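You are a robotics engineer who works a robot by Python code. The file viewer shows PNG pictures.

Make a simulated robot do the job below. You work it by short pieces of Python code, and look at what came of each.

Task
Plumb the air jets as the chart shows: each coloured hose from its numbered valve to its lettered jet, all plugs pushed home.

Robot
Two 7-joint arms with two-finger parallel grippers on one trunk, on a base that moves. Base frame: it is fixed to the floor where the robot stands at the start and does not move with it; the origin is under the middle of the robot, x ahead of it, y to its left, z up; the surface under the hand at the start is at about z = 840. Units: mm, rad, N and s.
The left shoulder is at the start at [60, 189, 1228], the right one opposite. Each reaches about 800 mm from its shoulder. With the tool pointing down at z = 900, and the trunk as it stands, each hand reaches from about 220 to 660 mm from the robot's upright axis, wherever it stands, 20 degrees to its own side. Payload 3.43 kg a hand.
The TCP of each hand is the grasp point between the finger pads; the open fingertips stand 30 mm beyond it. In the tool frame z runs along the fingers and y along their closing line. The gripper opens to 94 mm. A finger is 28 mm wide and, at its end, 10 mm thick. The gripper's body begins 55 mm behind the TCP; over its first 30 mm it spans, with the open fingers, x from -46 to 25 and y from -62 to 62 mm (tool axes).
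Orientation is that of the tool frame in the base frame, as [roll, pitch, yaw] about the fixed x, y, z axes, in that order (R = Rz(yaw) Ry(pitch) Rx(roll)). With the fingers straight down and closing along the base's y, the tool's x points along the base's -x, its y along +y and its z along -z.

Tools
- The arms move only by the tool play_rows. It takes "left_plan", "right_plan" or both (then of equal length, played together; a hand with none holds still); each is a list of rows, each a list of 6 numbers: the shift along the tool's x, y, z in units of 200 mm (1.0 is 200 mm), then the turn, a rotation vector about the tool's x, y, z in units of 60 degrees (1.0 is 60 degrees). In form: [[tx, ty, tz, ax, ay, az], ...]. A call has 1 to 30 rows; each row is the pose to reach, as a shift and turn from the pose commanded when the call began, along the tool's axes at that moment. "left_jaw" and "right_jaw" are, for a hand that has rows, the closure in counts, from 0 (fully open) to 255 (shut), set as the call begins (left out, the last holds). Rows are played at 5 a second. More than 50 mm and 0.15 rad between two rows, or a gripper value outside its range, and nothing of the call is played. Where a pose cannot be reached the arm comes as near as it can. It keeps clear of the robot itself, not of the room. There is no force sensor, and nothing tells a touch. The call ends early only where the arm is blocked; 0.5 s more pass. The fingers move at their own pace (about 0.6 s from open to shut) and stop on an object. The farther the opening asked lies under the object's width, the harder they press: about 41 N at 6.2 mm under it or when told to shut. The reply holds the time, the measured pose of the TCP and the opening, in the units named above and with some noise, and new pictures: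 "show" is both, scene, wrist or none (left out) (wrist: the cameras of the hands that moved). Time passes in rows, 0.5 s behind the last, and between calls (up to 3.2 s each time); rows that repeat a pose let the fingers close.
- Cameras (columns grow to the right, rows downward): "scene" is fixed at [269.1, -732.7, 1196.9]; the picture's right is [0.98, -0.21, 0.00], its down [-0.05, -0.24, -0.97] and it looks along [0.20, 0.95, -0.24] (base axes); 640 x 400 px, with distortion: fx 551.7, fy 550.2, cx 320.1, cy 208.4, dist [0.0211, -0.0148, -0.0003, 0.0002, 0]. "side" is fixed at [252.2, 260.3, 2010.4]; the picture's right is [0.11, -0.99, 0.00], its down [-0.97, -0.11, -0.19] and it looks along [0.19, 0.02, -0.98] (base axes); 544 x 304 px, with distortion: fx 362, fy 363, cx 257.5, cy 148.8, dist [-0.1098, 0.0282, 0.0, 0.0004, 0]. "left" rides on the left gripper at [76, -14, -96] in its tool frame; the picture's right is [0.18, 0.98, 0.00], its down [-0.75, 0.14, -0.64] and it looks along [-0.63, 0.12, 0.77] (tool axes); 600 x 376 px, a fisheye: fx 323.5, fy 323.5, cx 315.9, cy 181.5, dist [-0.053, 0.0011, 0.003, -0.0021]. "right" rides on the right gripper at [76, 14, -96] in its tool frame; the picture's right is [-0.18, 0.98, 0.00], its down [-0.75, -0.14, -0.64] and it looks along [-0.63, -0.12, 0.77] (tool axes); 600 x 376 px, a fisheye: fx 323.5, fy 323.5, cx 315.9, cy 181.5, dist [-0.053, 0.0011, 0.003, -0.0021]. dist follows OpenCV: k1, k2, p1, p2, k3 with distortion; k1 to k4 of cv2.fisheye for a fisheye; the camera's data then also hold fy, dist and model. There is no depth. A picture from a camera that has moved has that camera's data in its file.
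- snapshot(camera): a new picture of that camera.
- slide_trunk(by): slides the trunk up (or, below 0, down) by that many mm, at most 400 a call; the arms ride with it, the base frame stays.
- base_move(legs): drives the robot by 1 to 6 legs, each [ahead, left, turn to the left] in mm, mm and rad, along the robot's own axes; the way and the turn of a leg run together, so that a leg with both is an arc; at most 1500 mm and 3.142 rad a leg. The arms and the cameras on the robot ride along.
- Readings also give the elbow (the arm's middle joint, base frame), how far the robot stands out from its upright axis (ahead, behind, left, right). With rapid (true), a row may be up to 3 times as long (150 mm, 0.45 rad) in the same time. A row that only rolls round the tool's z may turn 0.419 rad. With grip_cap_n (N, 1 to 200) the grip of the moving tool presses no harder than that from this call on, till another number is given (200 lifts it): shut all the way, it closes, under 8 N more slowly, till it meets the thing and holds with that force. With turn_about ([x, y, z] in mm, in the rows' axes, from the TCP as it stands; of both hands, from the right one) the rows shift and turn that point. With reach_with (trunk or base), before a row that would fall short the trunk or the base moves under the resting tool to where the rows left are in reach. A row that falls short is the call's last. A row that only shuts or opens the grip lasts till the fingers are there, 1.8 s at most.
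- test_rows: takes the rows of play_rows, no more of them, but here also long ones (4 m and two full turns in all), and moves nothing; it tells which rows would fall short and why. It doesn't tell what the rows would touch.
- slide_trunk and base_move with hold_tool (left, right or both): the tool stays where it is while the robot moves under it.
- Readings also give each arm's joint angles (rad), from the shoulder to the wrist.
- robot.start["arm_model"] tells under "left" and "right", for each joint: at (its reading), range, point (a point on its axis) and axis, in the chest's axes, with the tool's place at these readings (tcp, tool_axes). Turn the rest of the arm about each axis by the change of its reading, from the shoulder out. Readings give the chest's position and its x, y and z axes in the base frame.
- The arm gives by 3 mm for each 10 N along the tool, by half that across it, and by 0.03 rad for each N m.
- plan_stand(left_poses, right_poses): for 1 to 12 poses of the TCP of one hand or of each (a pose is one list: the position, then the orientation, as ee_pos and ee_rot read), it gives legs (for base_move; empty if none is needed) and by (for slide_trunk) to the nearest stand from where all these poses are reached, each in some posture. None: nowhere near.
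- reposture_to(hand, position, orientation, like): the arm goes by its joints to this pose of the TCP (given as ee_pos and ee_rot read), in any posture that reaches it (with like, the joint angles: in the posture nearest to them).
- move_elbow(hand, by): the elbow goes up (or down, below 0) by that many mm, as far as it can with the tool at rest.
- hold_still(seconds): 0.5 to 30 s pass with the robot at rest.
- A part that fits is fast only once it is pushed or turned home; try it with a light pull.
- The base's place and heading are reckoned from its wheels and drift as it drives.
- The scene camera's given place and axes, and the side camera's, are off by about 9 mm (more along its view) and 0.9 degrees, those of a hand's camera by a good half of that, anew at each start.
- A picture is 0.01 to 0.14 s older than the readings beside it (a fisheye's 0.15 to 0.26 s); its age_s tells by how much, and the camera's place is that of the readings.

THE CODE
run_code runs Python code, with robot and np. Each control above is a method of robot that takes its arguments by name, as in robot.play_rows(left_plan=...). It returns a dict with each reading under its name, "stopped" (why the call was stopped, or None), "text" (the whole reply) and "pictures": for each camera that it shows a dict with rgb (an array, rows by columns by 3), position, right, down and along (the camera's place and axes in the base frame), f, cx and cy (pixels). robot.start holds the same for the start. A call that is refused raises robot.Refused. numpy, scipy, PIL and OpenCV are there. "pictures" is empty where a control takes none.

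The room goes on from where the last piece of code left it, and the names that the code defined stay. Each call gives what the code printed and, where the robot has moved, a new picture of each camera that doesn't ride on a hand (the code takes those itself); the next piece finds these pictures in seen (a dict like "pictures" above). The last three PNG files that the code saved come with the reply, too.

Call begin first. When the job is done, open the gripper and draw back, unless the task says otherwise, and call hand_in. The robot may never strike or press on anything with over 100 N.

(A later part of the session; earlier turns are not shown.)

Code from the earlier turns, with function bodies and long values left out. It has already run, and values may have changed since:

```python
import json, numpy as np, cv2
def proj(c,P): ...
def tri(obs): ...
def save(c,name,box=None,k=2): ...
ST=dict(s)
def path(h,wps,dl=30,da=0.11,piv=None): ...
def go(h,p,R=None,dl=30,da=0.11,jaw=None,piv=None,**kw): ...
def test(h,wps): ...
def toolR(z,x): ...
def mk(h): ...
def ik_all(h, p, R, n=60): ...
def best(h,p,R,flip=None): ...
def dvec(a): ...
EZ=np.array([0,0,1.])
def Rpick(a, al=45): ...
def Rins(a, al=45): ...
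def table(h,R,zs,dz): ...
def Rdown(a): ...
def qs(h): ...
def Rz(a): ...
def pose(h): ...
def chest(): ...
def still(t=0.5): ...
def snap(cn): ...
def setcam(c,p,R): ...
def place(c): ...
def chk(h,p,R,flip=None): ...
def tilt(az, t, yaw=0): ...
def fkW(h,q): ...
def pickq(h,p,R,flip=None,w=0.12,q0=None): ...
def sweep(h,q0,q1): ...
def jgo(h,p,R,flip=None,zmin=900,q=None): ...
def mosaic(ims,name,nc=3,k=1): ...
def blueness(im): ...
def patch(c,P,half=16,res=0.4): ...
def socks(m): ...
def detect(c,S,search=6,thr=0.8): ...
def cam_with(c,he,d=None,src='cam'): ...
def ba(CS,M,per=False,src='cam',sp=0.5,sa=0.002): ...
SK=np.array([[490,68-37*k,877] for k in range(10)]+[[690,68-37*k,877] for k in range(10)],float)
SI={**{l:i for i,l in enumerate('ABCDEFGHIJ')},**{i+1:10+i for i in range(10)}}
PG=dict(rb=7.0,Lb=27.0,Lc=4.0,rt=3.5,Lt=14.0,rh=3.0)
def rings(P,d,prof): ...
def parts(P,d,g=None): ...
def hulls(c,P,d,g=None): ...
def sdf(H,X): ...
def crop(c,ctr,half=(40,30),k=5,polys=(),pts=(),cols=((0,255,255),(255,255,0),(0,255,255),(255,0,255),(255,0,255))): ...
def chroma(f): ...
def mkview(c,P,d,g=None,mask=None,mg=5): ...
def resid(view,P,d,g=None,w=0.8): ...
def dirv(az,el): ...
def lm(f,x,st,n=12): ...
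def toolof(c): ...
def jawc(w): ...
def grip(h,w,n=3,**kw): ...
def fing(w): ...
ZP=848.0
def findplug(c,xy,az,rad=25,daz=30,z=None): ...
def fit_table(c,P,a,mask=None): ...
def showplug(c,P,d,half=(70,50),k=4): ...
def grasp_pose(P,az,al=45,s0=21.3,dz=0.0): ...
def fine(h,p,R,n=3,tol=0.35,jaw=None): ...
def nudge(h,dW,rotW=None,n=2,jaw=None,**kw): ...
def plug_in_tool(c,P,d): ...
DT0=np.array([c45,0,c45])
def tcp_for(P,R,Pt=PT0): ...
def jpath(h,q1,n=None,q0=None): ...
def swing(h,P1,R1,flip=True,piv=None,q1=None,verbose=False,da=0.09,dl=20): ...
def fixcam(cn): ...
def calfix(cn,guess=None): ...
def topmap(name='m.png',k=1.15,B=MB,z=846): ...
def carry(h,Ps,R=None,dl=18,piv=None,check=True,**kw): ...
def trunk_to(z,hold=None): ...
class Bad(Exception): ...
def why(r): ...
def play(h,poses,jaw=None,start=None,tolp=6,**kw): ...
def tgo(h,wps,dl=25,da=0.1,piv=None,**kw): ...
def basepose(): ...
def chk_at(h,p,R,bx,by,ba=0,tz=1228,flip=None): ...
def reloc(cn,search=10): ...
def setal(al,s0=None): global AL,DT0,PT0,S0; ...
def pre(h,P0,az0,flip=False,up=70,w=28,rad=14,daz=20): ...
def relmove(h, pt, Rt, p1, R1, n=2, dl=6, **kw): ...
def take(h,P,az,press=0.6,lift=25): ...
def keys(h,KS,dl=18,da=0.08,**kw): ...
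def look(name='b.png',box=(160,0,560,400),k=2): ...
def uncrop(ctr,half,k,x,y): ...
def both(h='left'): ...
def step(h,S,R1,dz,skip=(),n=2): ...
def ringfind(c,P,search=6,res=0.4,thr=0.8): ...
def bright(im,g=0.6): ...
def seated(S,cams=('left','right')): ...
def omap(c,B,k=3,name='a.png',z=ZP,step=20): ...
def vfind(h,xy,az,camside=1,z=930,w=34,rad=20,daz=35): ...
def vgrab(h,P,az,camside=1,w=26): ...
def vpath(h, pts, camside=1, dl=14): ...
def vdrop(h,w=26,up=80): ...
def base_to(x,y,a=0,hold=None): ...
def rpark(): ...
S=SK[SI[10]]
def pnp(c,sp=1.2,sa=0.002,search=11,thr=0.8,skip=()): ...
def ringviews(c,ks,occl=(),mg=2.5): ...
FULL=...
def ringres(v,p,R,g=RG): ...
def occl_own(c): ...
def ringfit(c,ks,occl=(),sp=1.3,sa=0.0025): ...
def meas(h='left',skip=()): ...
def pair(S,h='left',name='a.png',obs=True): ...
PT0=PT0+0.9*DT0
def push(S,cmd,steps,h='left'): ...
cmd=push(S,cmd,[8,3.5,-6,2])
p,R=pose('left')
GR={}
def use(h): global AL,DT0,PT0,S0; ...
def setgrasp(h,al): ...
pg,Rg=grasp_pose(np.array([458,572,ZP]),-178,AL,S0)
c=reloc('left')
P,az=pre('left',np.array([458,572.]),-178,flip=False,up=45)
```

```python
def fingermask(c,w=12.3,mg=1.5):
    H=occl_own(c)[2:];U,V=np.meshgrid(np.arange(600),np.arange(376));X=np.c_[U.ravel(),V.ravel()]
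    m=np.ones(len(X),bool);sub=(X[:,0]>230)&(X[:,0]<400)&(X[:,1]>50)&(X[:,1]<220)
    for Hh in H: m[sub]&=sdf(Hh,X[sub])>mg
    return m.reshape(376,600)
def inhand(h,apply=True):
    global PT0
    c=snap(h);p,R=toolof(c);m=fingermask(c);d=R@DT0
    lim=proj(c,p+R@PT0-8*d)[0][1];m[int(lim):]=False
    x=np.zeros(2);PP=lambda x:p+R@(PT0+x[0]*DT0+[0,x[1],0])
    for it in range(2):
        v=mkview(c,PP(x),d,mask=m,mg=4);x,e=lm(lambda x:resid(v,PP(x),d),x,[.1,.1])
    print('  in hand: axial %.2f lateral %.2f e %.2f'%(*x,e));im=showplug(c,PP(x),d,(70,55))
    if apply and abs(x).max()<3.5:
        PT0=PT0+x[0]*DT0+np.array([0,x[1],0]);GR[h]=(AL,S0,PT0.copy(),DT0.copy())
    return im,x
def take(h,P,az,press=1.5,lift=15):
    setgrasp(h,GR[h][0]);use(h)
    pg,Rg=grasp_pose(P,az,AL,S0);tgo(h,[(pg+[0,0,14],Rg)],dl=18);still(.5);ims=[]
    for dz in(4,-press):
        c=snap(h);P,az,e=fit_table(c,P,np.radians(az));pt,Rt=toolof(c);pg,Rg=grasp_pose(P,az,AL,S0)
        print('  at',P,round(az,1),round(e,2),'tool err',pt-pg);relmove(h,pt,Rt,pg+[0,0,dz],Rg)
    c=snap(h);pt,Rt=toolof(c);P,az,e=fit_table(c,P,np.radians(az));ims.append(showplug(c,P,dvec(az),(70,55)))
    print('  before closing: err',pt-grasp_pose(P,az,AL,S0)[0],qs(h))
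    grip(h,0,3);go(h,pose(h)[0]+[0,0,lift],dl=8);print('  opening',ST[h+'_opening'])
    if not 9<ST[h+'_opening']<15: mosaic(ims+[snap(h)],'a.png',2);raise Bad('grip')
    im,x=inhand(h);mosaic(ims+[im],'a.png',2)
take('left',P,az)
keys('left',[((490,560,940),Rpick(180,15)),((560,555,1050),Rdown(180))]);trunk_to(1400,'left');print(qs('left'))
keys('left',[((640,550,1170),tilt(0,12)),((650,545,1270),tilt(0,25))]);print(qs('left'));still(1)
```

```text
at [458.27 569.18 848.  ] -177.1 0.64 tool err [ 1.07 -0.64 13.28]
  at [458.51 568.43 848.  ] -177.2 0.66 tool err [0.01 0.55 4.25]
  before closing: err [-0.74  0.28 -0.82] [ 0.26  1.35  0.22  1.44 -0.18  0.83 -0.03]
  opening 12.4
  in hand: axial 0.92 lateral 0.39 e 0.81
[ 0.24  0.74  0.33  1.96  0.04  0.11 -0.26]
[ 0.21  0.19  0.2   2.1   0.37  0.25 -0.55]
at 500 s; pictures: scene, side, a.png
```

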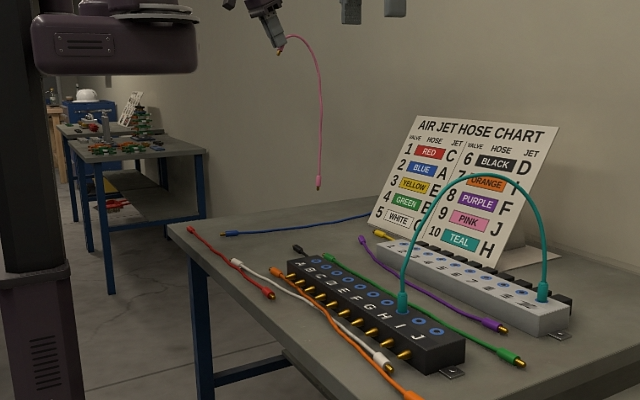

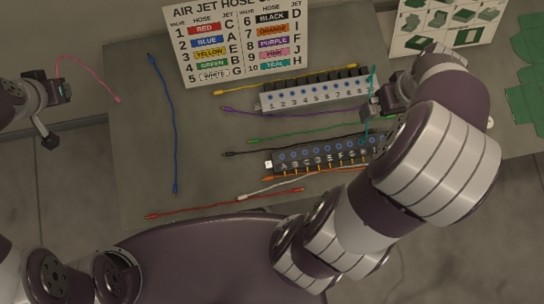

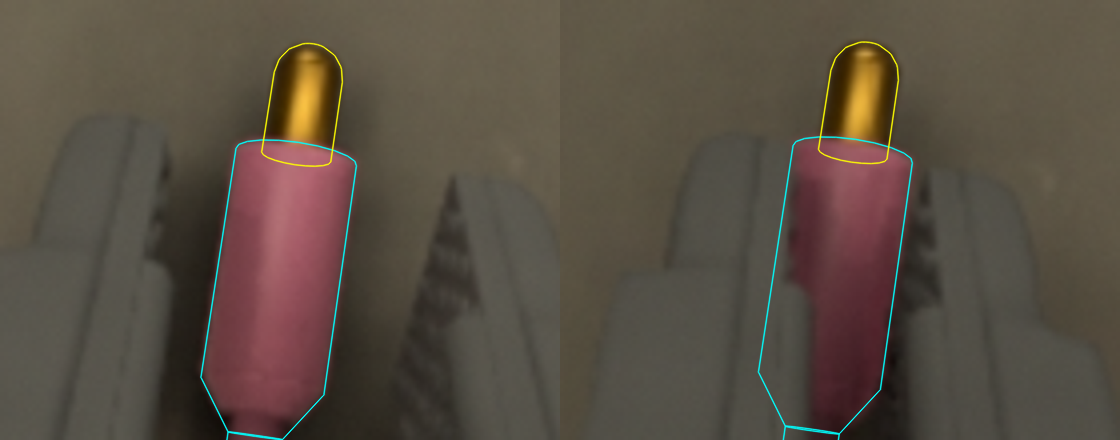

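```python
RL=tilt(-85,35)
keys('left',[((640,470,1275),tilt(-40,33)),((600,350,1275),RL)]);print(qs('left'))
base_to(132,400,0,'left');print(qs('left'));still(2)
c1=snap('scene');s1=snap('side')
mosaic([crop(c1,(340,150),(130,150),2),crop(s1,(220,110),(80,75),4)],'b.png',2)
```

```text
[ 0.02  0.06  0.61  1.75  0.85  0.87 -2.11]
base [132.1  399.56  -0.01] 
[-0.25  0.28  0.52  1.5   0.85  0.8  -1.83]
at 515 s; pictures: scene, side, b.png
```

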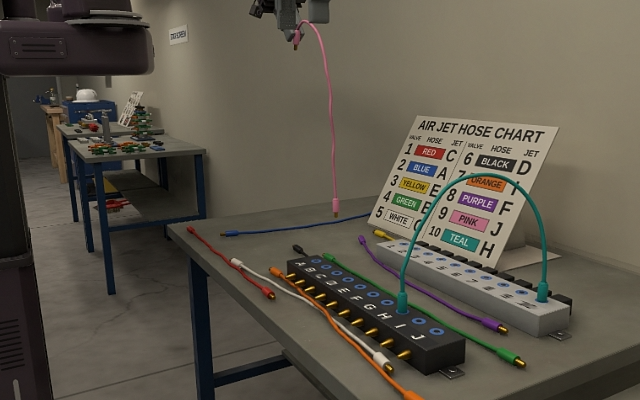

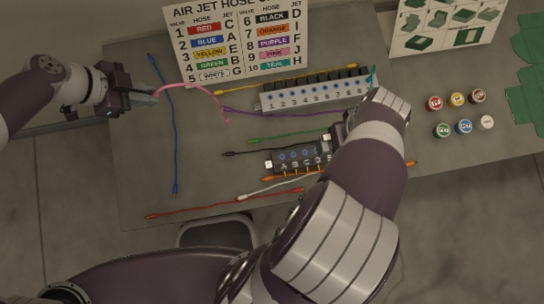

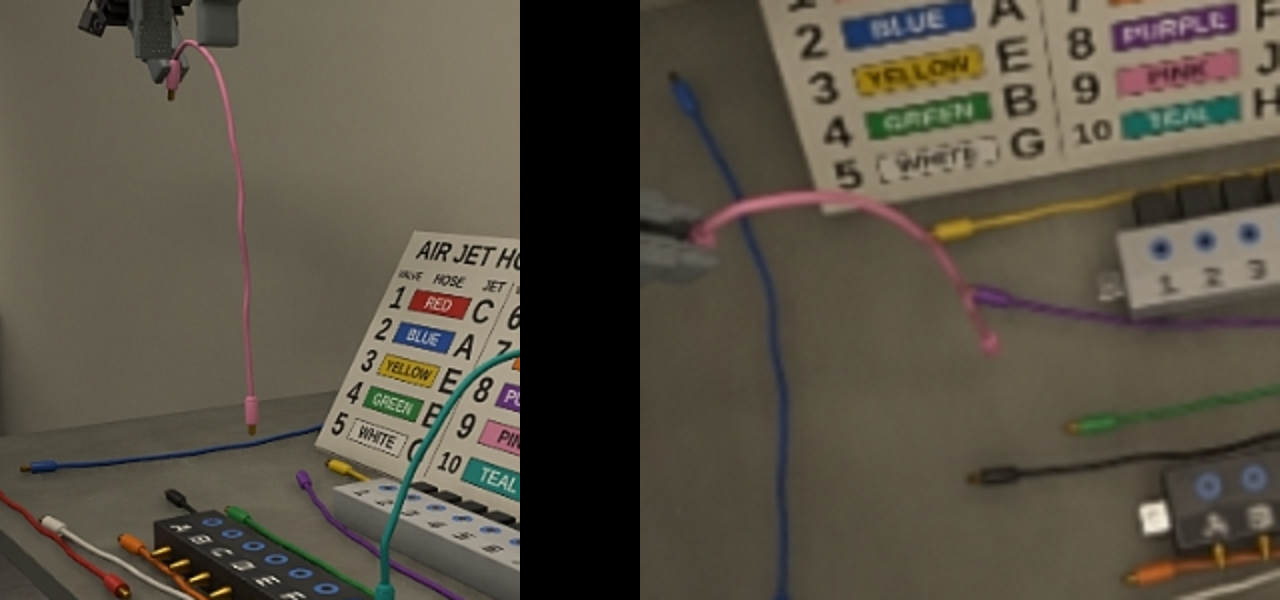

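```python
def held(h): p,R=pose(h);return p+R@GR[h][2]
T2,e=tri([(c1,uncrop((340,150),(130,150),2,252,435)),(s1,uncrop((220,110),(80,75),4,992-640,352))]);off=T2-held('left');print(T2,e,off)
P1=np.array([600,185,840])-off;print(P1)
keys('left',[(P1+[0,0,25],RL),(P1+[0,10,-6],RL),(P1+[5,90,-35],RL),(P1+[10,190,-110],RL)],dl=12)
trunk_to(1280,'left')
keys('left',[((590,570,1010),RL)],dl=12);print(qs('left'));still(.5)
topmap()
```

```text
[620.06 216.61 908.61] [array([-0.1,  0. ]), array([ 0. , -0.1])] [  21.14 -130.24 -366.27]
[ 578.86  315.24 1206.27]
[ 0.31  0.5   0.75  1.39  0.84  0.85 -2.46]
at 527 s; pictures: scene, side, m.png
```

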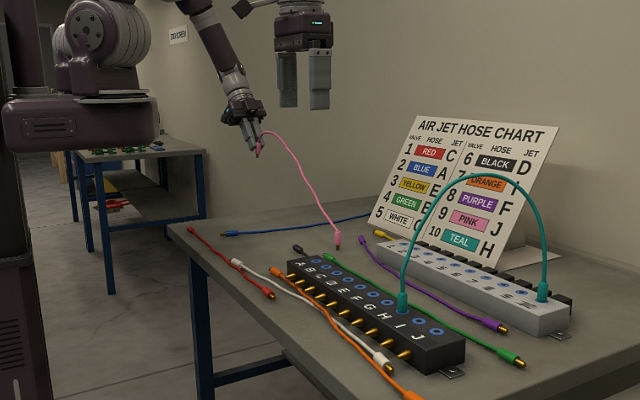

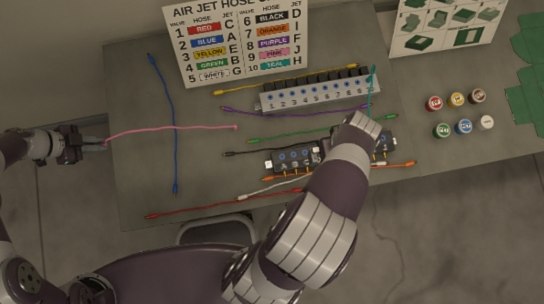

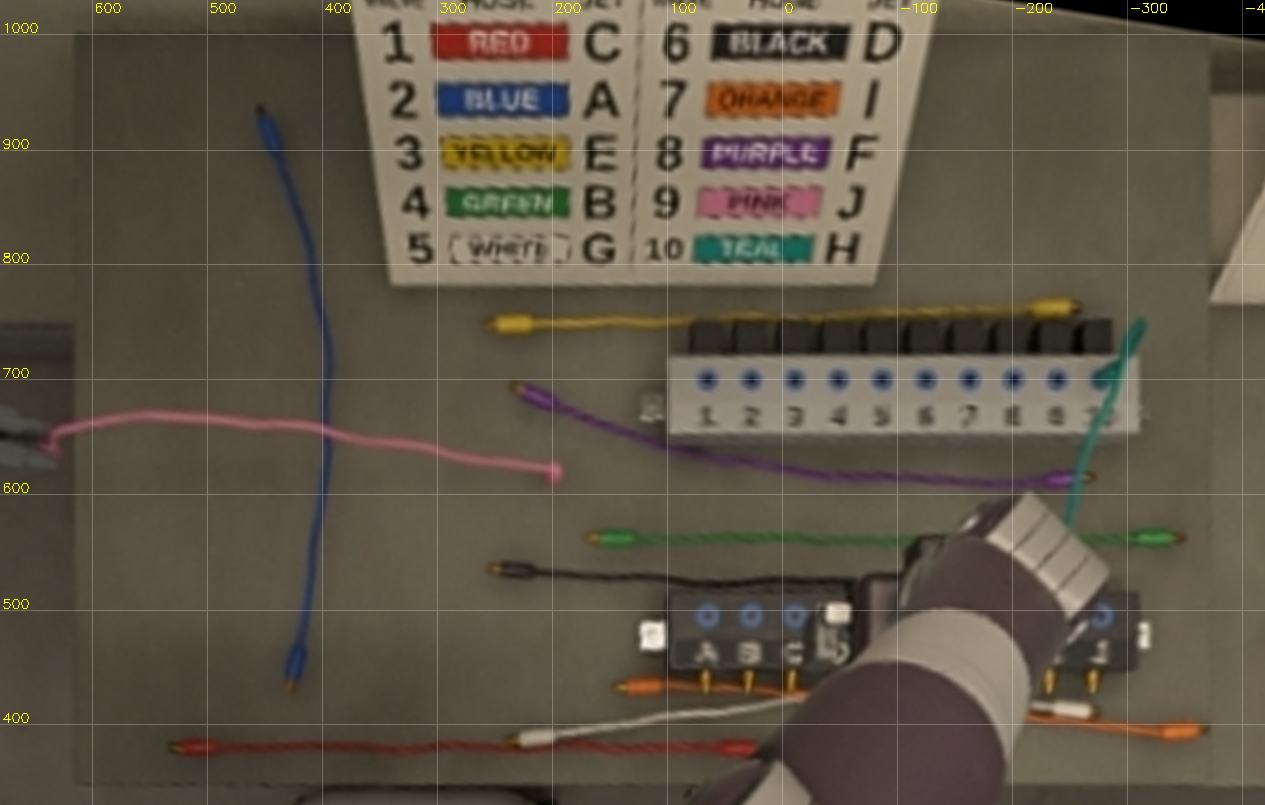

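```python
keys('left',[((590,635,990),RL),((590,650,930),RL)],dl=10);print(qs('left'));still(.5)
SM=(330,800,-50,700)
topmap(B=SM,k=1.4)
```

```text
[ 0.49  0.83  0.71  1.13  0.75  0.89 -2.56]
at 531 s; pictures: scene, side, m.png
```

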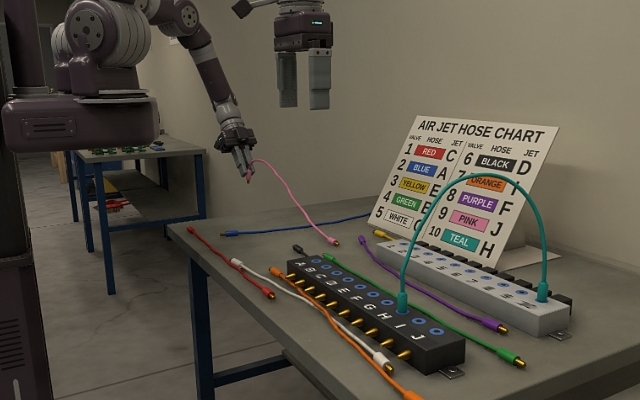

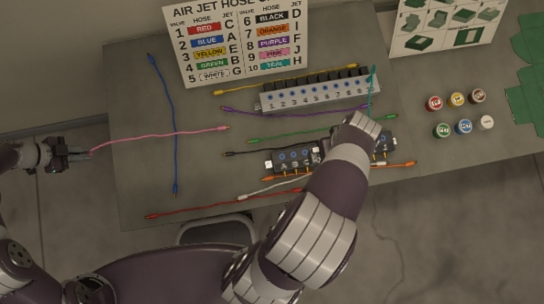

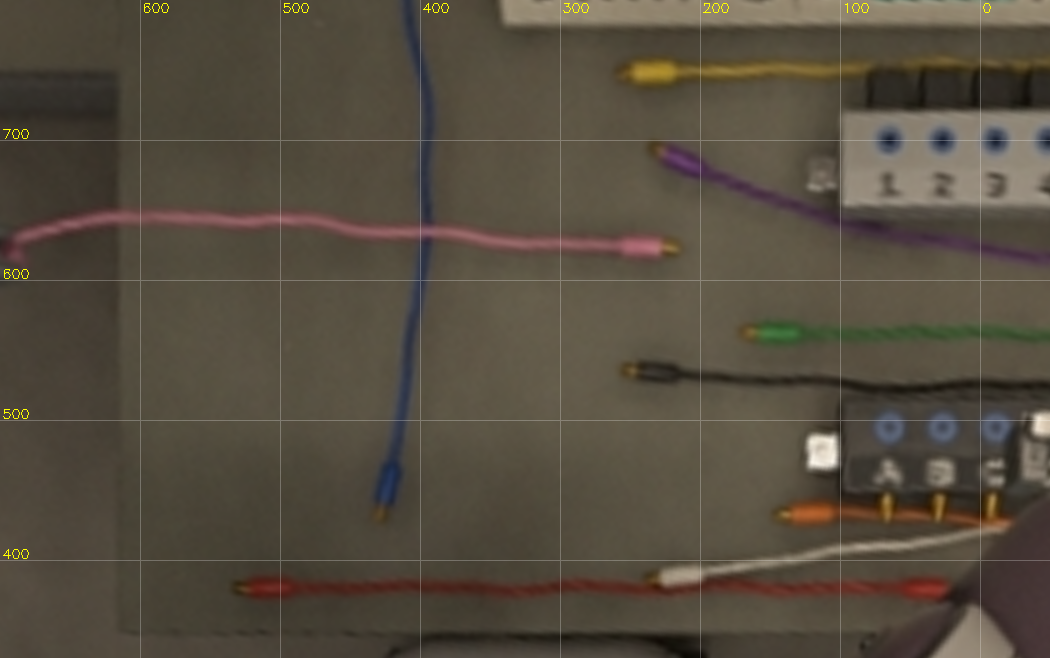

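```python
setgrasp('right',42);use('right')
pg,Rg=grasp_pose(np.array([623,228,ZP]),-91,AL,S0)
print([(by,round(chk_at('right',pg,Rg,138,by,0,1260,False)[1],2)) for by in(400,450,500,550)])
base_to(136,500,0,'left');trunk_to(1260,'left')
grip('right',28,1)
jgo('right',(560,190,1060),Rdown(-110),flip=False);still(.5);c=reloc('right')
P,az=pre('right',np.array([623,228.]),-91,flip=False,up=45)
```

```text
[(400, np.float64(-0.06)), (450, np.float64(0.02)), (500, np.float64(0.1)), (550, np.float64(0.13))]
base [136.21 494.91  -0.01] 
reloc failed
found 0.3 [611.73 236.16 848.  ] -58.49062021545241 0.259564899863467 [-0.22  1.2   0.18  1.4  -1.01  0.88 -0.47]
at 545 s; pictures: scene, side, a.png
```

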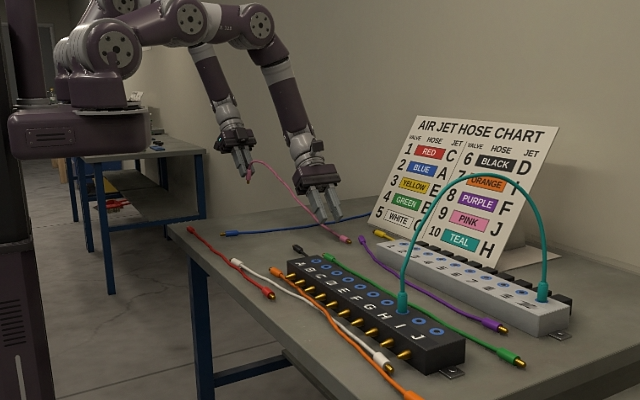

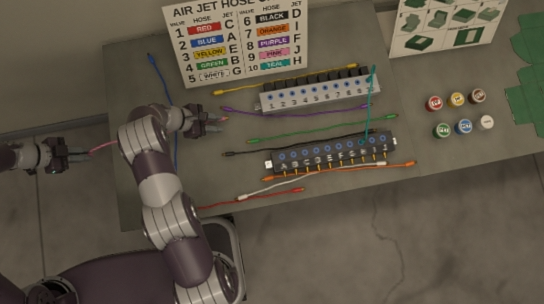

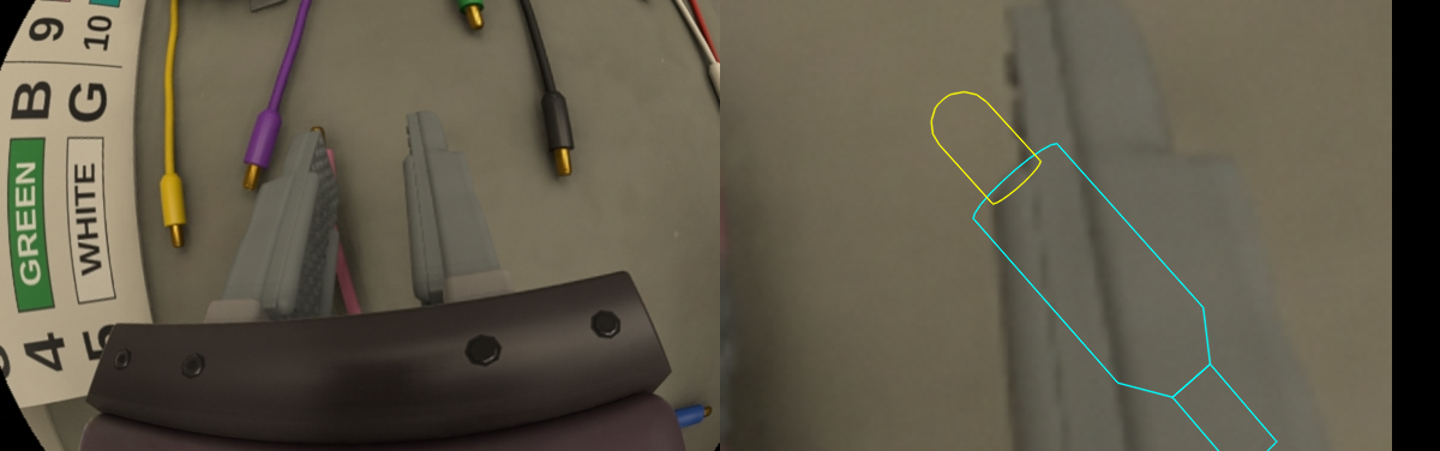

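```python
def refind(h,P0,az0,rad=30,daz=25,w=70):
    grip(h,w,1);still(.5);c=snap(h);b=findplug(c,np.r_[P0[:2],ZP],az0,rad,daz);P,az,e=fit_table(c,b[1],b[2]);print('found',round(b[0],1),P,az,e,qs(h))
    mosaic([c,showplug(c,P,dvec(az),(70,47))],'a.png',2,1.2)
    if b[0]<2.5: raise Bad('not found')
    return P,az
def pre(h,P0,az0,flip=False,up=50,rad=30,daz=25):
    use(h);grip(h,70,1);P0=np.r_[P0[:2],ZP];pg,Rg=grasp_pose(P0,az0,AL,S0)
    jgo(h,pg+[0,0,up],Rg,flip,zmin=880);return refind(h,P0,az0,rad,daz)
def above(h,P,az,w=28,up=35):
    use(h);pg,Rg=grasp_pose(P,az,AL,S0);grip(h,w,1);tgo(h,[(pg+[0,0,up],Rg)],dl=15)
use('left');keys('left',[((545,662,930),RL)],dl=8);use('right')
P,az=refind('right',np.array([630,235.]),-91)
```

```text
found 6.5 [635.3 241.1 848. ] -81.03278412294618 0.5621188553618655 [-0.22  1.2   0.18  1.4  -1.01  0.88 -0.48]
at 549 s; pictures: scene, side, a.png
```

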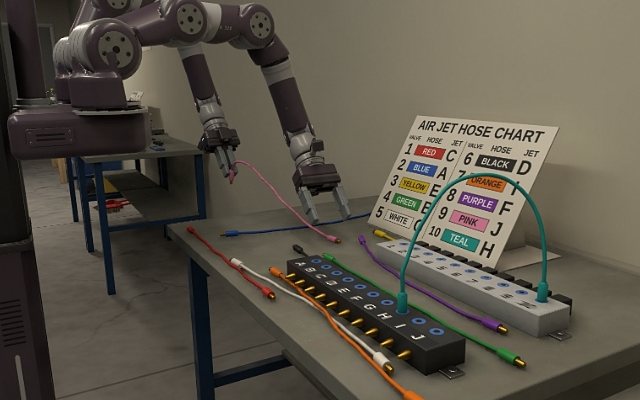

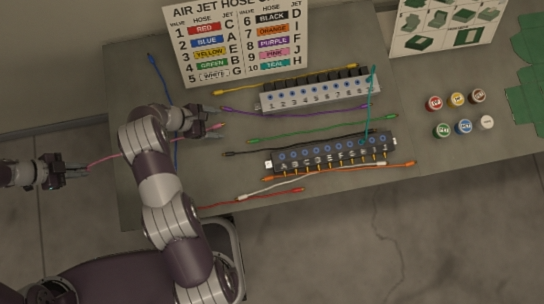

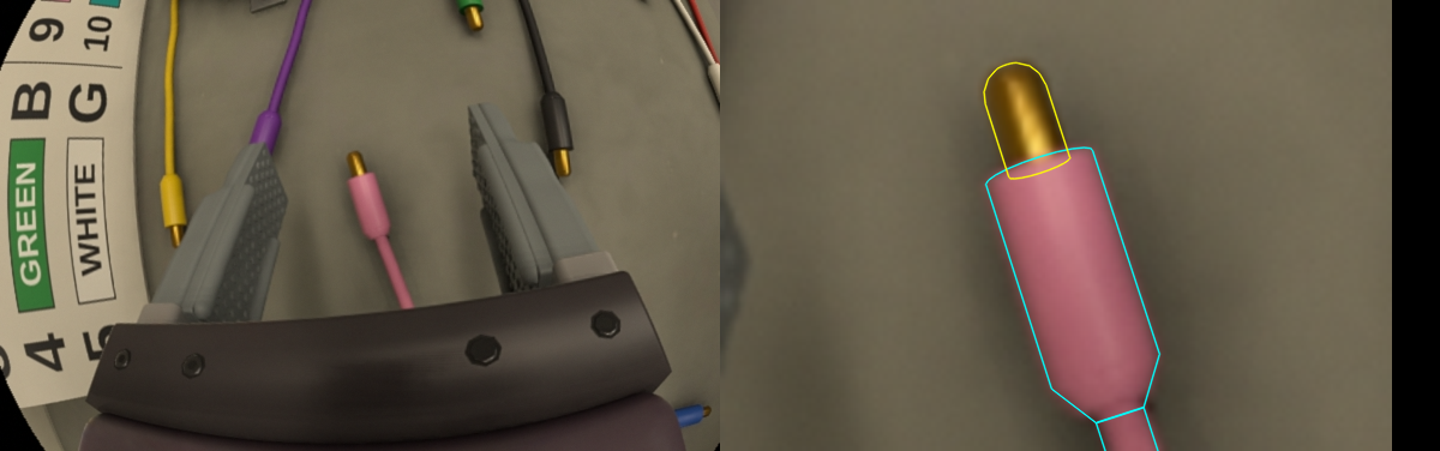

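```python
above('right',P,az);take('right',P,az)
```

```text
at [630.9  240.18 848.  ] -81.8 0.57 tool err [ 3.52  0.82 13.25]
  at [629.16 241.16 848.  ] -81.9 0.57 tool err [ 2.08 -0.23  5.32]
  before closing: err [-0.86 -0.   -1.44] [-0.25  1.29  0.23  1.34 -1.18  0.81 -0.4 ]
  opening 12.5
  in hand: axial 1.25 lateral 0.02 e 0.70
at 558 s; pictures: scene, side, a.png
```

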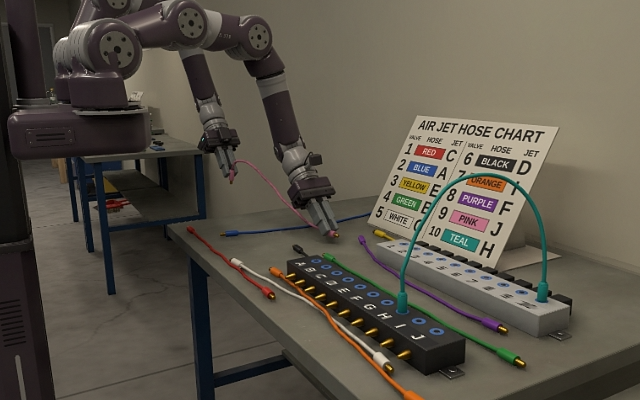

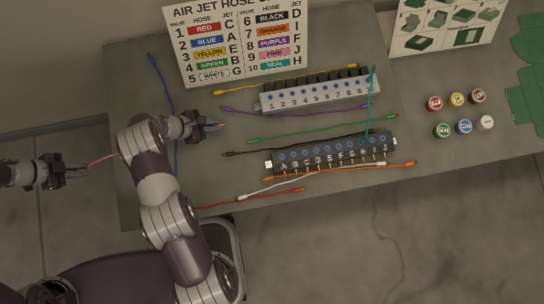

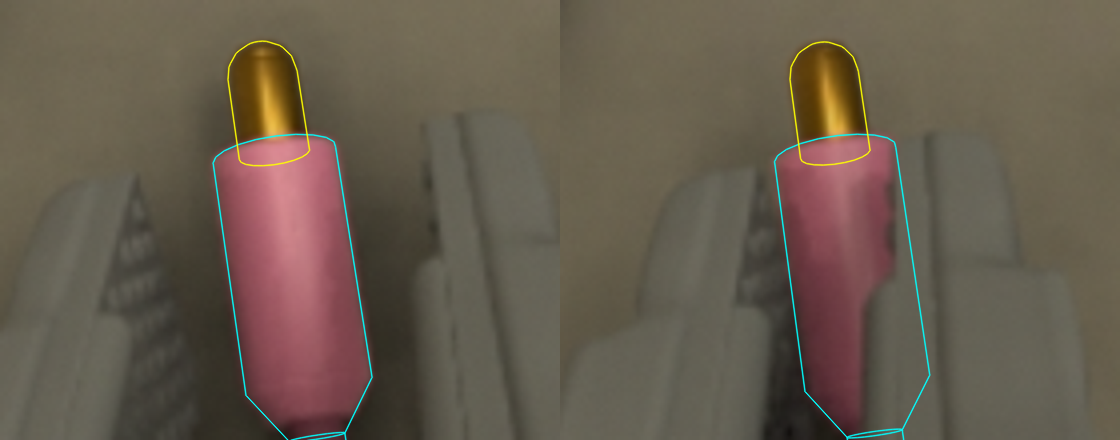

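```python
def K(h,KS,**kw):
    use(h);r=keys(h,KS,**kw);print(h,held(h).round(),qs(h),'span %.0f'%np.linalg.norm(held('left')-held('right')))
def RIN(h,az): return Rins(az,GR[h][0])
def cross(h,P,R):
    use(h);p1=tcp_for(P,R,PT0);q1,m=pickq(h,p1,R,True);print('cross',qs(h),q1,round(m,2))
    if abs(q1[4]-qs(h)[4])>1.2 or abs(q1[6]-qs(h)[6])>1.4: raise Bad('wrist would swing')
    jgo(h,p1,R,q=q1)
K('right',[((615,270,920),Rpick(-85,20)),((590,300,1000),Rdown(-100))])
K('left',[((620,590,1040),RL)])
trunk_to(1330,'both')
K('right',[((570,300,1110),Rdown(-170))])
K('left',[((680,500,1130),tilt(-70,42))])
cross('right',(565,300,1135),RIN('right',0));still(.5)
```

```text
right [ 589.  300. 1000.] [-0.01  0.69  0.08  1.87  0.    0.49 -1.4 ] span 370
left [ 620.  590. 1040.] [ 0.11  0.4   0.71  1.39  0.87  0.86 -2.24] span 294
right [ 569.  300. 1109.] [ 0.01  0.58  0.05  1.96  0.01  0.55 -0.2 ] span 302
left [ 680.  499. 1130.] [-0.07  0.45  0.68  1.31  1.17  0.72 -2.08] span 229
cross [ 0.01  0.58  0.04  1.96  0.01  0.55 -0.2 ] [ 0.02  0.02  0.77  2.29 -0.03 -0.78  0.  ] 0.28
Traceback (most recent call last):
  File "code83", line 14, in <module>
    cross('right',(565,300,1135),RIN('right',0));still(.5)
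    ~~~~~^^^^^^^^^^^^^^^^^^^^^^^^^^^^^^^^^^^^^^^
  File "code83", line 8, in cross
    jgo(h,p1,R,q=q1)
    ~~~^^^^^^^^^^^^^
  File "code12", line 23, in jgo
    r=upd(robot.reposture_to(hand=h,position=[float(x) for x in pb],orientation=[float(x) for x in rpy(Rb)],like=[float(x) for x in q]))
          ~~~~~~~~~~~~~~~~~~^^^^^^^^^^^^^^^^^^^^^^^^^^^^^^^^^^^^^^^^^^^^^^^^^^^^^^^^^^^^^^^^^^^^^^^^^^^^^^^^^^^^^^^^^^^^^^^^^^^^^^^^^^^
Refused: it found no way there; nothing moved
at 571 s; pictures: scene, side
```

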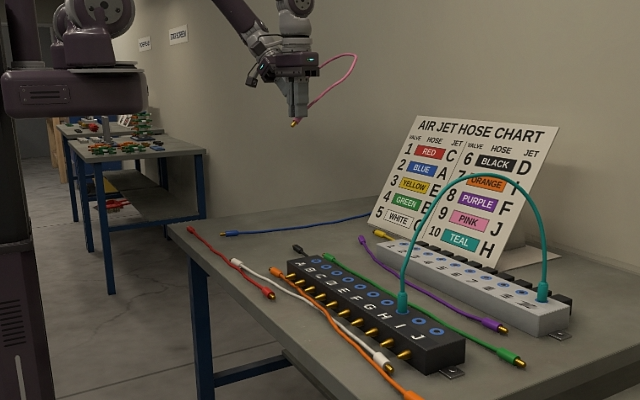

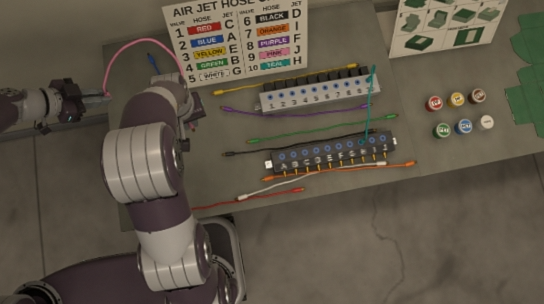

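```python
K('left',[((700,520,1130),tilt(-70,42))])
for P in((610,300,1135),(650,300,1135)):
    try:
        cross('right',P,RIN('right',0));break
    except robot.Refused as e: print(P,e)
still(.5);print(held('right'),qs('right'))
```

```text
left [ 700.  522. 1131.] [-0.02  0.53  0.63  1.25  1.1   0.77 -2.03] span 259
cross [ 0.01  0.58  0.05  1.96  0.01  0.55 -0.2 ] [ 0.01  0.09  0.75  2.12 -0.03 -0.66  0.01] 0.41
(610, 300, 1135) it found no way there; nothing moved
cross [ 0.01  0.58  0.05  1.96  0.01  0.55 -0.2 ] [ 0.01  0.21  0.66  2.02 -0.02 -0.59  0.01] 0.52
(650, 300, 1135) it found no way there; nothing moved
[ 570.24  299.2  1110.  ] [ 0.01  0.58  0.04  1.96  0.01  0.55 -0.2 ]
at 573 s; pictures: scene, side
```

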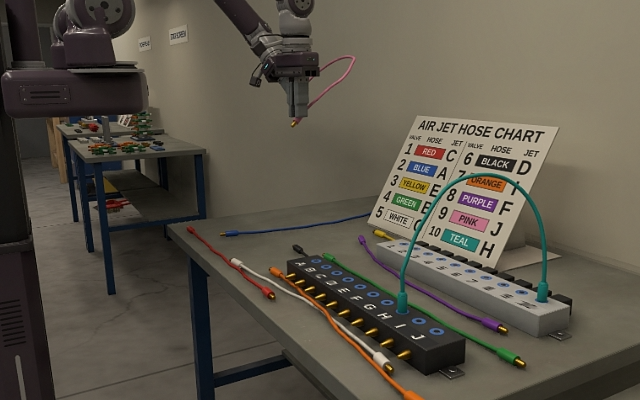

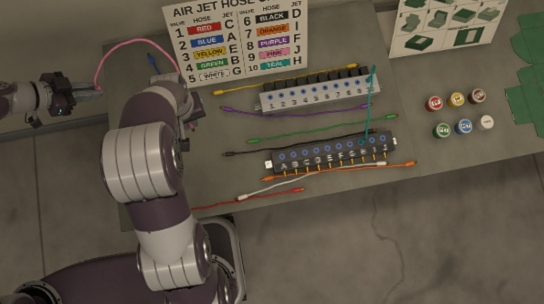

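```python
use('right')
def tk(h,KS):
    use(h);return test(h,[(np.array(P,float)-R@PT0,R) for P,R in KS])['text'][:260]
RR=RIN('right',0)
for P in((565,300,1135),(620,300,1135),(620,300,1060),(680,300,1135),(620,330,1100)):
    print(P,tk('right',[((580,300,1110),tilt(0,10)),(P,RR)]))
```

```text
(565, 300, 1135) every row is in reach
(620, 300, 1135) every row is in reach
(620, 300, 1060) every row is in reach
(680, 300, 1135) every row is in reach
(620, 330, 1100) every row is in reach
at 573 s; pictures: scene, side
```

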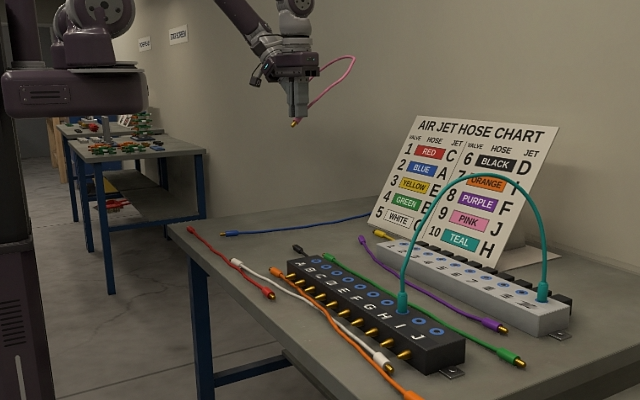

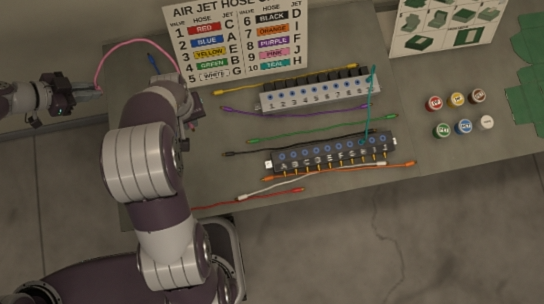

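```python
K('right',[((580,300,1110),tilt(0,10)),((575,300,1135),RR)])
K('left',[((700,490,1140),tilt(-65,48))])
c1=snap('scene');s1=snap('side')
if abs(qs('right')[4])<1:
    base_to(65,-20);print(held('left'),held('right'));still(1)
mosaic([crop(c1,(330,110),(110,110),3),crop(s1,(150,100),(82,82),4)],'b.png',2)
```

```text
right [ 573.  300. 1135.] [ 0.02  0.24  0.43  2.46 -0.03 -0.83  0.  ] span 256
left [ 700.  490. 1140.] [-0.07  0.45  0.69  1.31  1.35  0.73 -2.15] span 229
base [ 68.3  -28.73  -0.01] 
[ 630.53  -33.05 1139.59] [ 504.99 -223.82 1134.65]
at 583 s; pictures: scene, side, b.png
```

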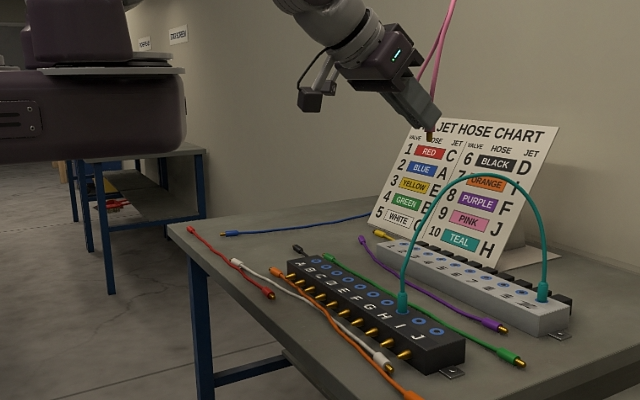

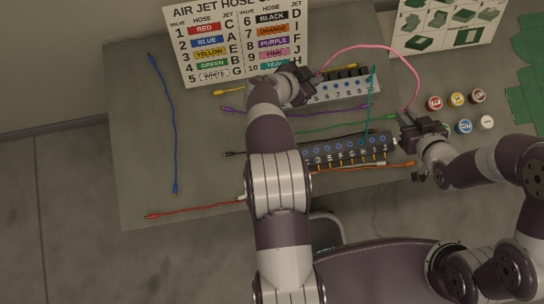

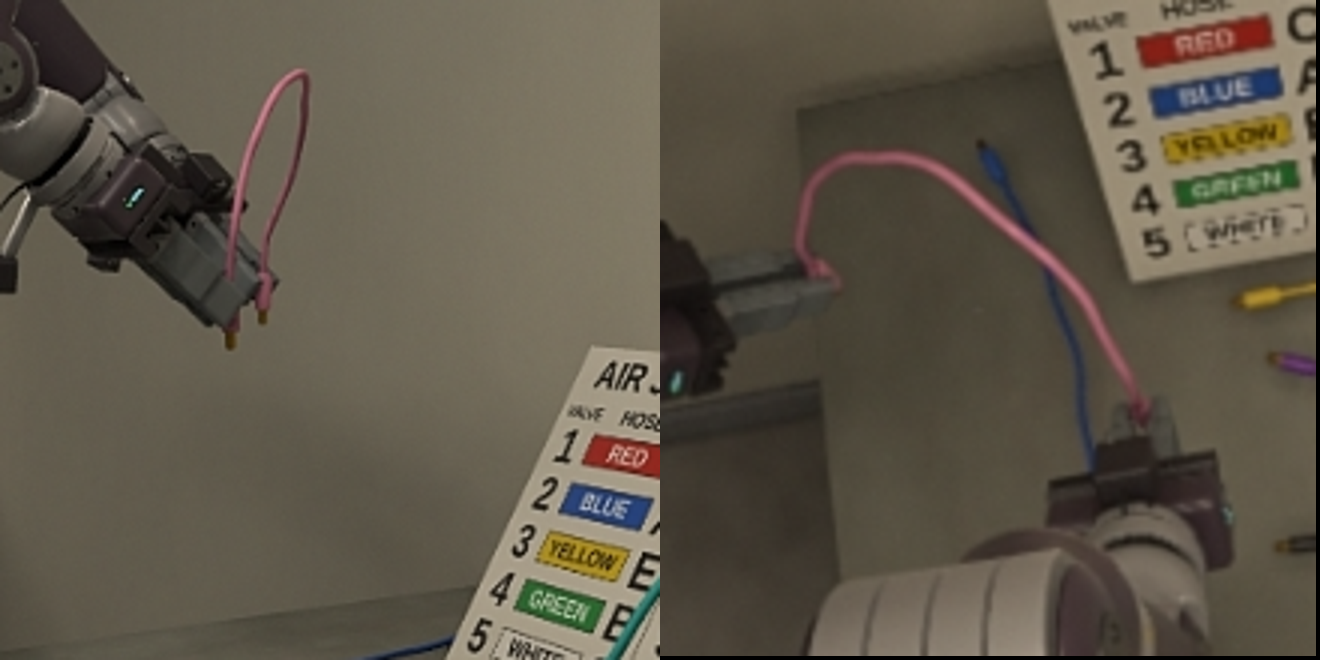

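```python
K('left',[((640,-100,1140),tilt(-65,48))]);K('right',[((488,-265,1130),RR)])
trunk_to(1250)
K('right',[((490,-265,960),RR),((490,-265,922),RR)],dl=14);still(.5)
c=reloc('right',14);S=SK[SI['J']];use('right');a,p,R,P=meas('right');print(P-S,a['n'])
mosaic([a,snap('left')],'a.png',2,1.3)
```

```text
left [ 640. -100. 1141.] [-0.22  0.51  0.66  1.24  1.38  0.63 -2.05] span 184
right [ 488. -264. 1130.] [ 0.24  0.16  0.48  2.47 -0.25 -0.81  0.01] span 223
right [ 490. -265.  921.] [ 0.24  0.57  0.84  2.07 -0.2  -1.17 -0.09] span 275
reloc failed
[-0.34  0.71 43.77] 5
at 591 s; pictures: scene, side, a.png
```

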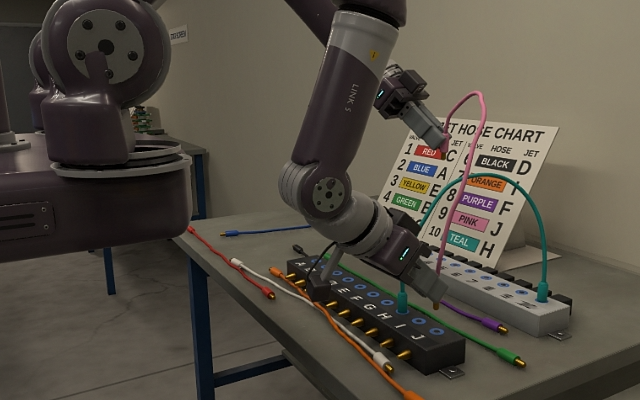

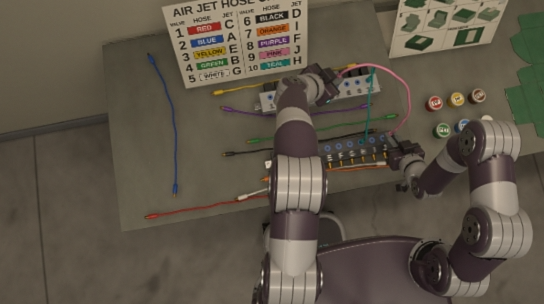

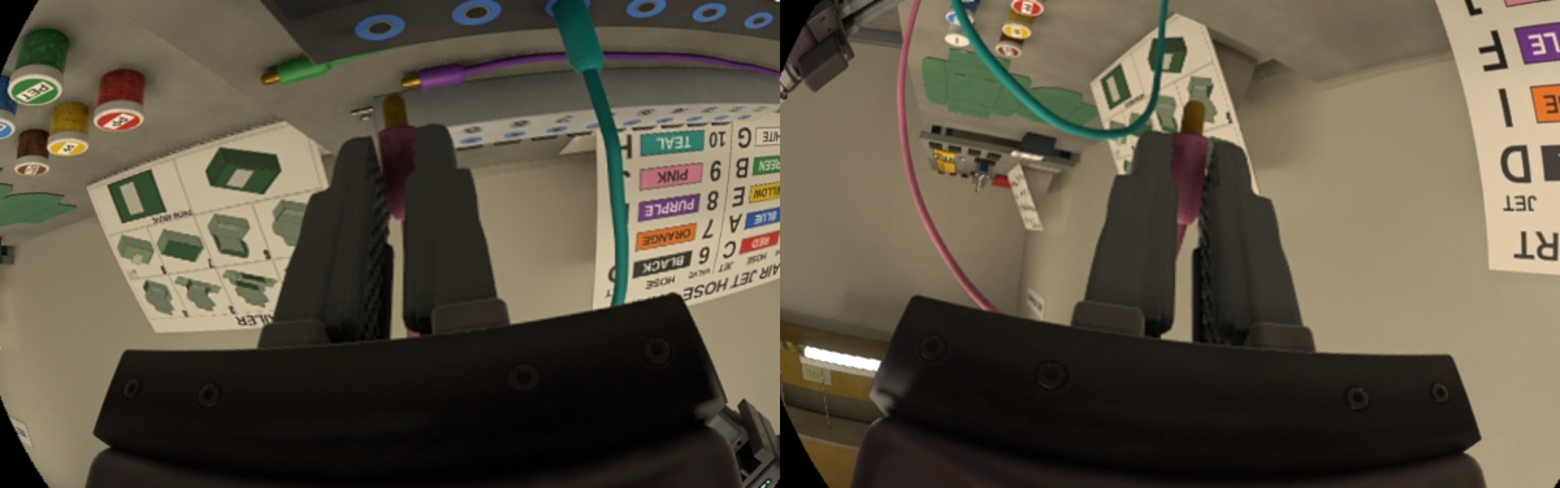

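```python
def align(h,key,R1,bias=(0,0,0)):
    use(h);S=SK[SI[key]]+np.array(bias,float);a,p,R,P=meas(h)
    for dz in(24,19,16.5,16.5,16.5):
        relmove(h,p,R,S+[0,0,dz]-R1@PT0,R1,n=2,dl=5);a,p,R,P=meas(h);e=P-S
        print('  dz %.1f ->'%dz,e,'tilt',(R@DT0)[:2]*57.3,'n',a.get('n'),'e %.2f'%a.get('e',-1))
        if dz<17 and np.hypot(*e[:2])<0.6 and e[2]>14.3: break
    return a,P,R@DT0
def scenecrop(P,d,S):
    c=snap('scene');pnp(c,3,0.004,6,0.6);return bright(crop(c,proj(c,P)[0]+[0,0],(22,20),13,hulls(c,P,d)[:2],proj(c,S)),.75)
def owncrop(a,P,d,S): return bright(crop(a,proj(a,P)[0]+[0,-5],(60,52),5,hulls(a,P,d)[:2],proj(a,S)),.75)
a,P,d=align('right','J',RR)
mosaic([owncrop(a,P,d,S),scenecrop(P,d,S)],'a.png',2)
```

```text
dz 24.0 -> [-0.3   0.29 25.35] tilt [-0.18  0.05] n 5 e 0.28
  dz 19.0 -> [ 0.07  0.24 19.29] tilt [-0.23  0.05] n 5 e 0.31
  dz 16.5 -> [-0.48 -0.91 15.87] tilt [ 0.18 -0.18] n 5 e 0.34
  dz 16.5 -> [ 0.34  0.68 16.58] tilt [ 0.04 -0.12] n 5 e 0.32
  dz 16.5 -> [ 0.18 -0.43 16.5 ] tilt [ 0.01 -0.06] n 5 e 0.33
at 595 s; pictures: scene, side, a.png
```

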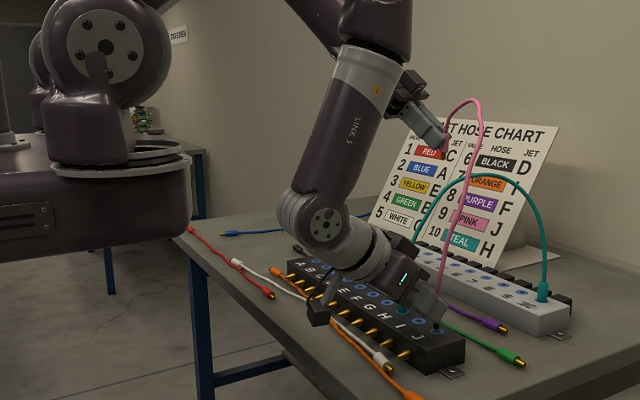

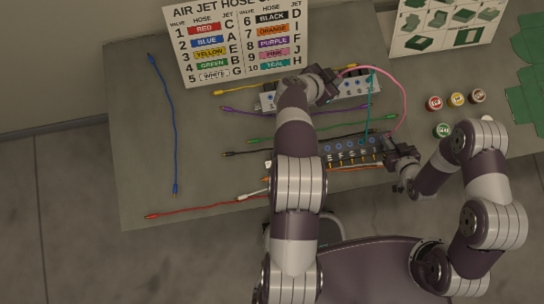

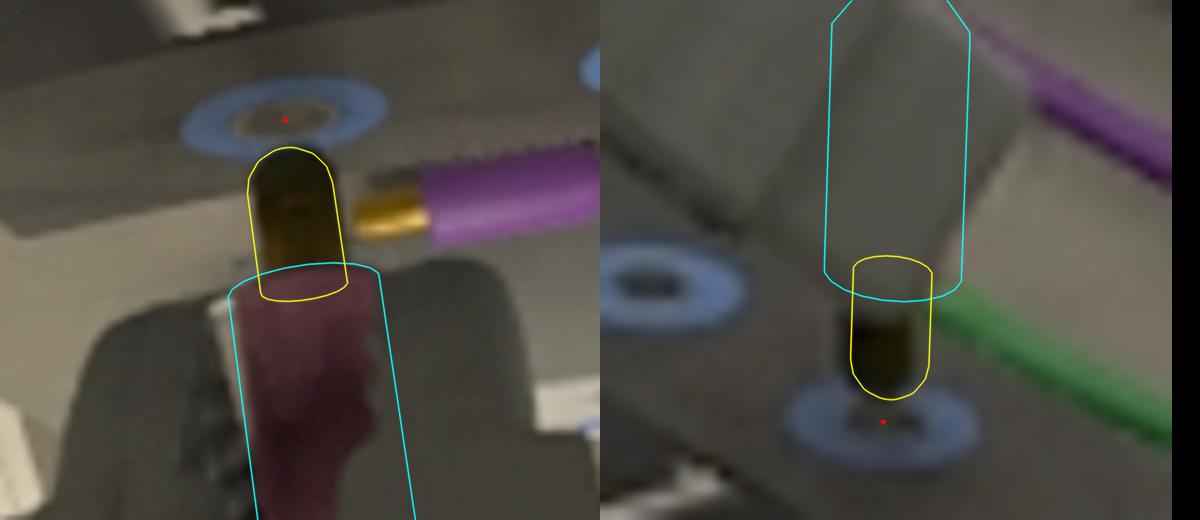

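```python
def depthfix(h,mm):
    global PT0
    use(h);a=np.radians(AL);PT0=PT0+mm*np.array([np.sin(a),0,-np.cos(a)]);GR[h]=(AL,S0,PT0.copy(),DT0.copy())
def seat(h,key,pull=3.5):
    use(h);S=SK[SI[key]];a,p,R,P=meas(h);cmd=(P-S)[2];log=[]
    def mv(dz):
        nonlocal cmd
        nudge(h,[0,0,dz],tolp=25);cmd+=dz;a,p,R,P=meas(h);log.append('%.1f:%s'%(cmd,np.round(P-S,1).tolist()));return (P-S)[2]
    mv(11.5-cmd);z=mv(-3);z=mv(-2.5)
    if z>10.8:
        print(log);mv(14-cmd+3);raise Bad('tip did not enter')
    for dz in(-4,-4,-3,-2.5): z0=z;z=mv(dz)
    while abs(z-z0)>0.35 and cmd>-13: z0=z;z=mv(-2)
    zs=z;mv(-cmd);zp=mv(pull);ok=zp-zs<0.6
    if not ok: mv(-10);mv(-3)
    mv(-4-cmd);z=mv(3)
    print('  ',' '.join(log));print('  seated at %.2f, in pull %.2f, end %.2f'%(zs,zp,z),'HOLDS' if ok else 'MOVED IN PULL');return ok and abs(zs)<1.3
def release(h,key,R1,w=21):
    use(h);S=SK[SI[key]];grip(h,w,2);FULL.add(SI[key]);p,R=pose(h);tgo(h,[(p-R[:,2]*28+[0,0,4],R)],dl=10);still(.5)
    c=snap(h);pnp(c);ks=[k for k in range(20) if k not in FULL and np.linalg.norm(SK[k]-c['position'])<260]
    k=5;return bright(crop(c,proj(c,S+[0,0,12])[0],(60,52),k,hulls(c,S,-EZ)[:1],proj(c,S)))
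PG.update(Lc=3.5)
depthfix('right',1.4);a,P,d=align('right','J',RR);i1=scenecrop(P,d,S)
if seat('right','J'): mosaic([i1,release('right','J',RR)],'a.png',2)
```

```text
dz 24.0 -> [ 0.02  0.13 22.85] tilt [-0.08 -0.06] n 5 e 0.28
  dz 19.0 -> [ 1.26 -0.12 21.6 ] tilt [-0.11 -0.  ] n 5 e 0.28
  dz 16.5 -> [-1.17 -0.76 16.97] tilt [-0.12 -0.05] n 5 e 0.32
  dz 16.5 -> [-0.5   0.11 15.51] tilt [-0.02  0.43] n 5 e 0.32
   11.5:[-0.0, -0.1, 11.2] 8.5:[-0.6, -0.5, 10.2] 6.0:[-0.7, -0.5, 7.9] 2.0:[-1.1, -0.6, 5.3] -2.0:[-1.7, -0.6, 1.0] -5.0:[-1.3, -0.5, -0.3] -7.5:[-1.5, -0.5, -0.3] 0.0:[-0.6, -0.5, -0.5] 3.5:[-0.6, -0.5, -0.4] -4.0:[-0.7, -0.5, -0.3] -1.0:[-0.9, -0.5, -0.4]
  seated at -0.25, in pull -0.40, end -0.44 HOLDS
at 607 s; pictures: scene, side, a.png
```

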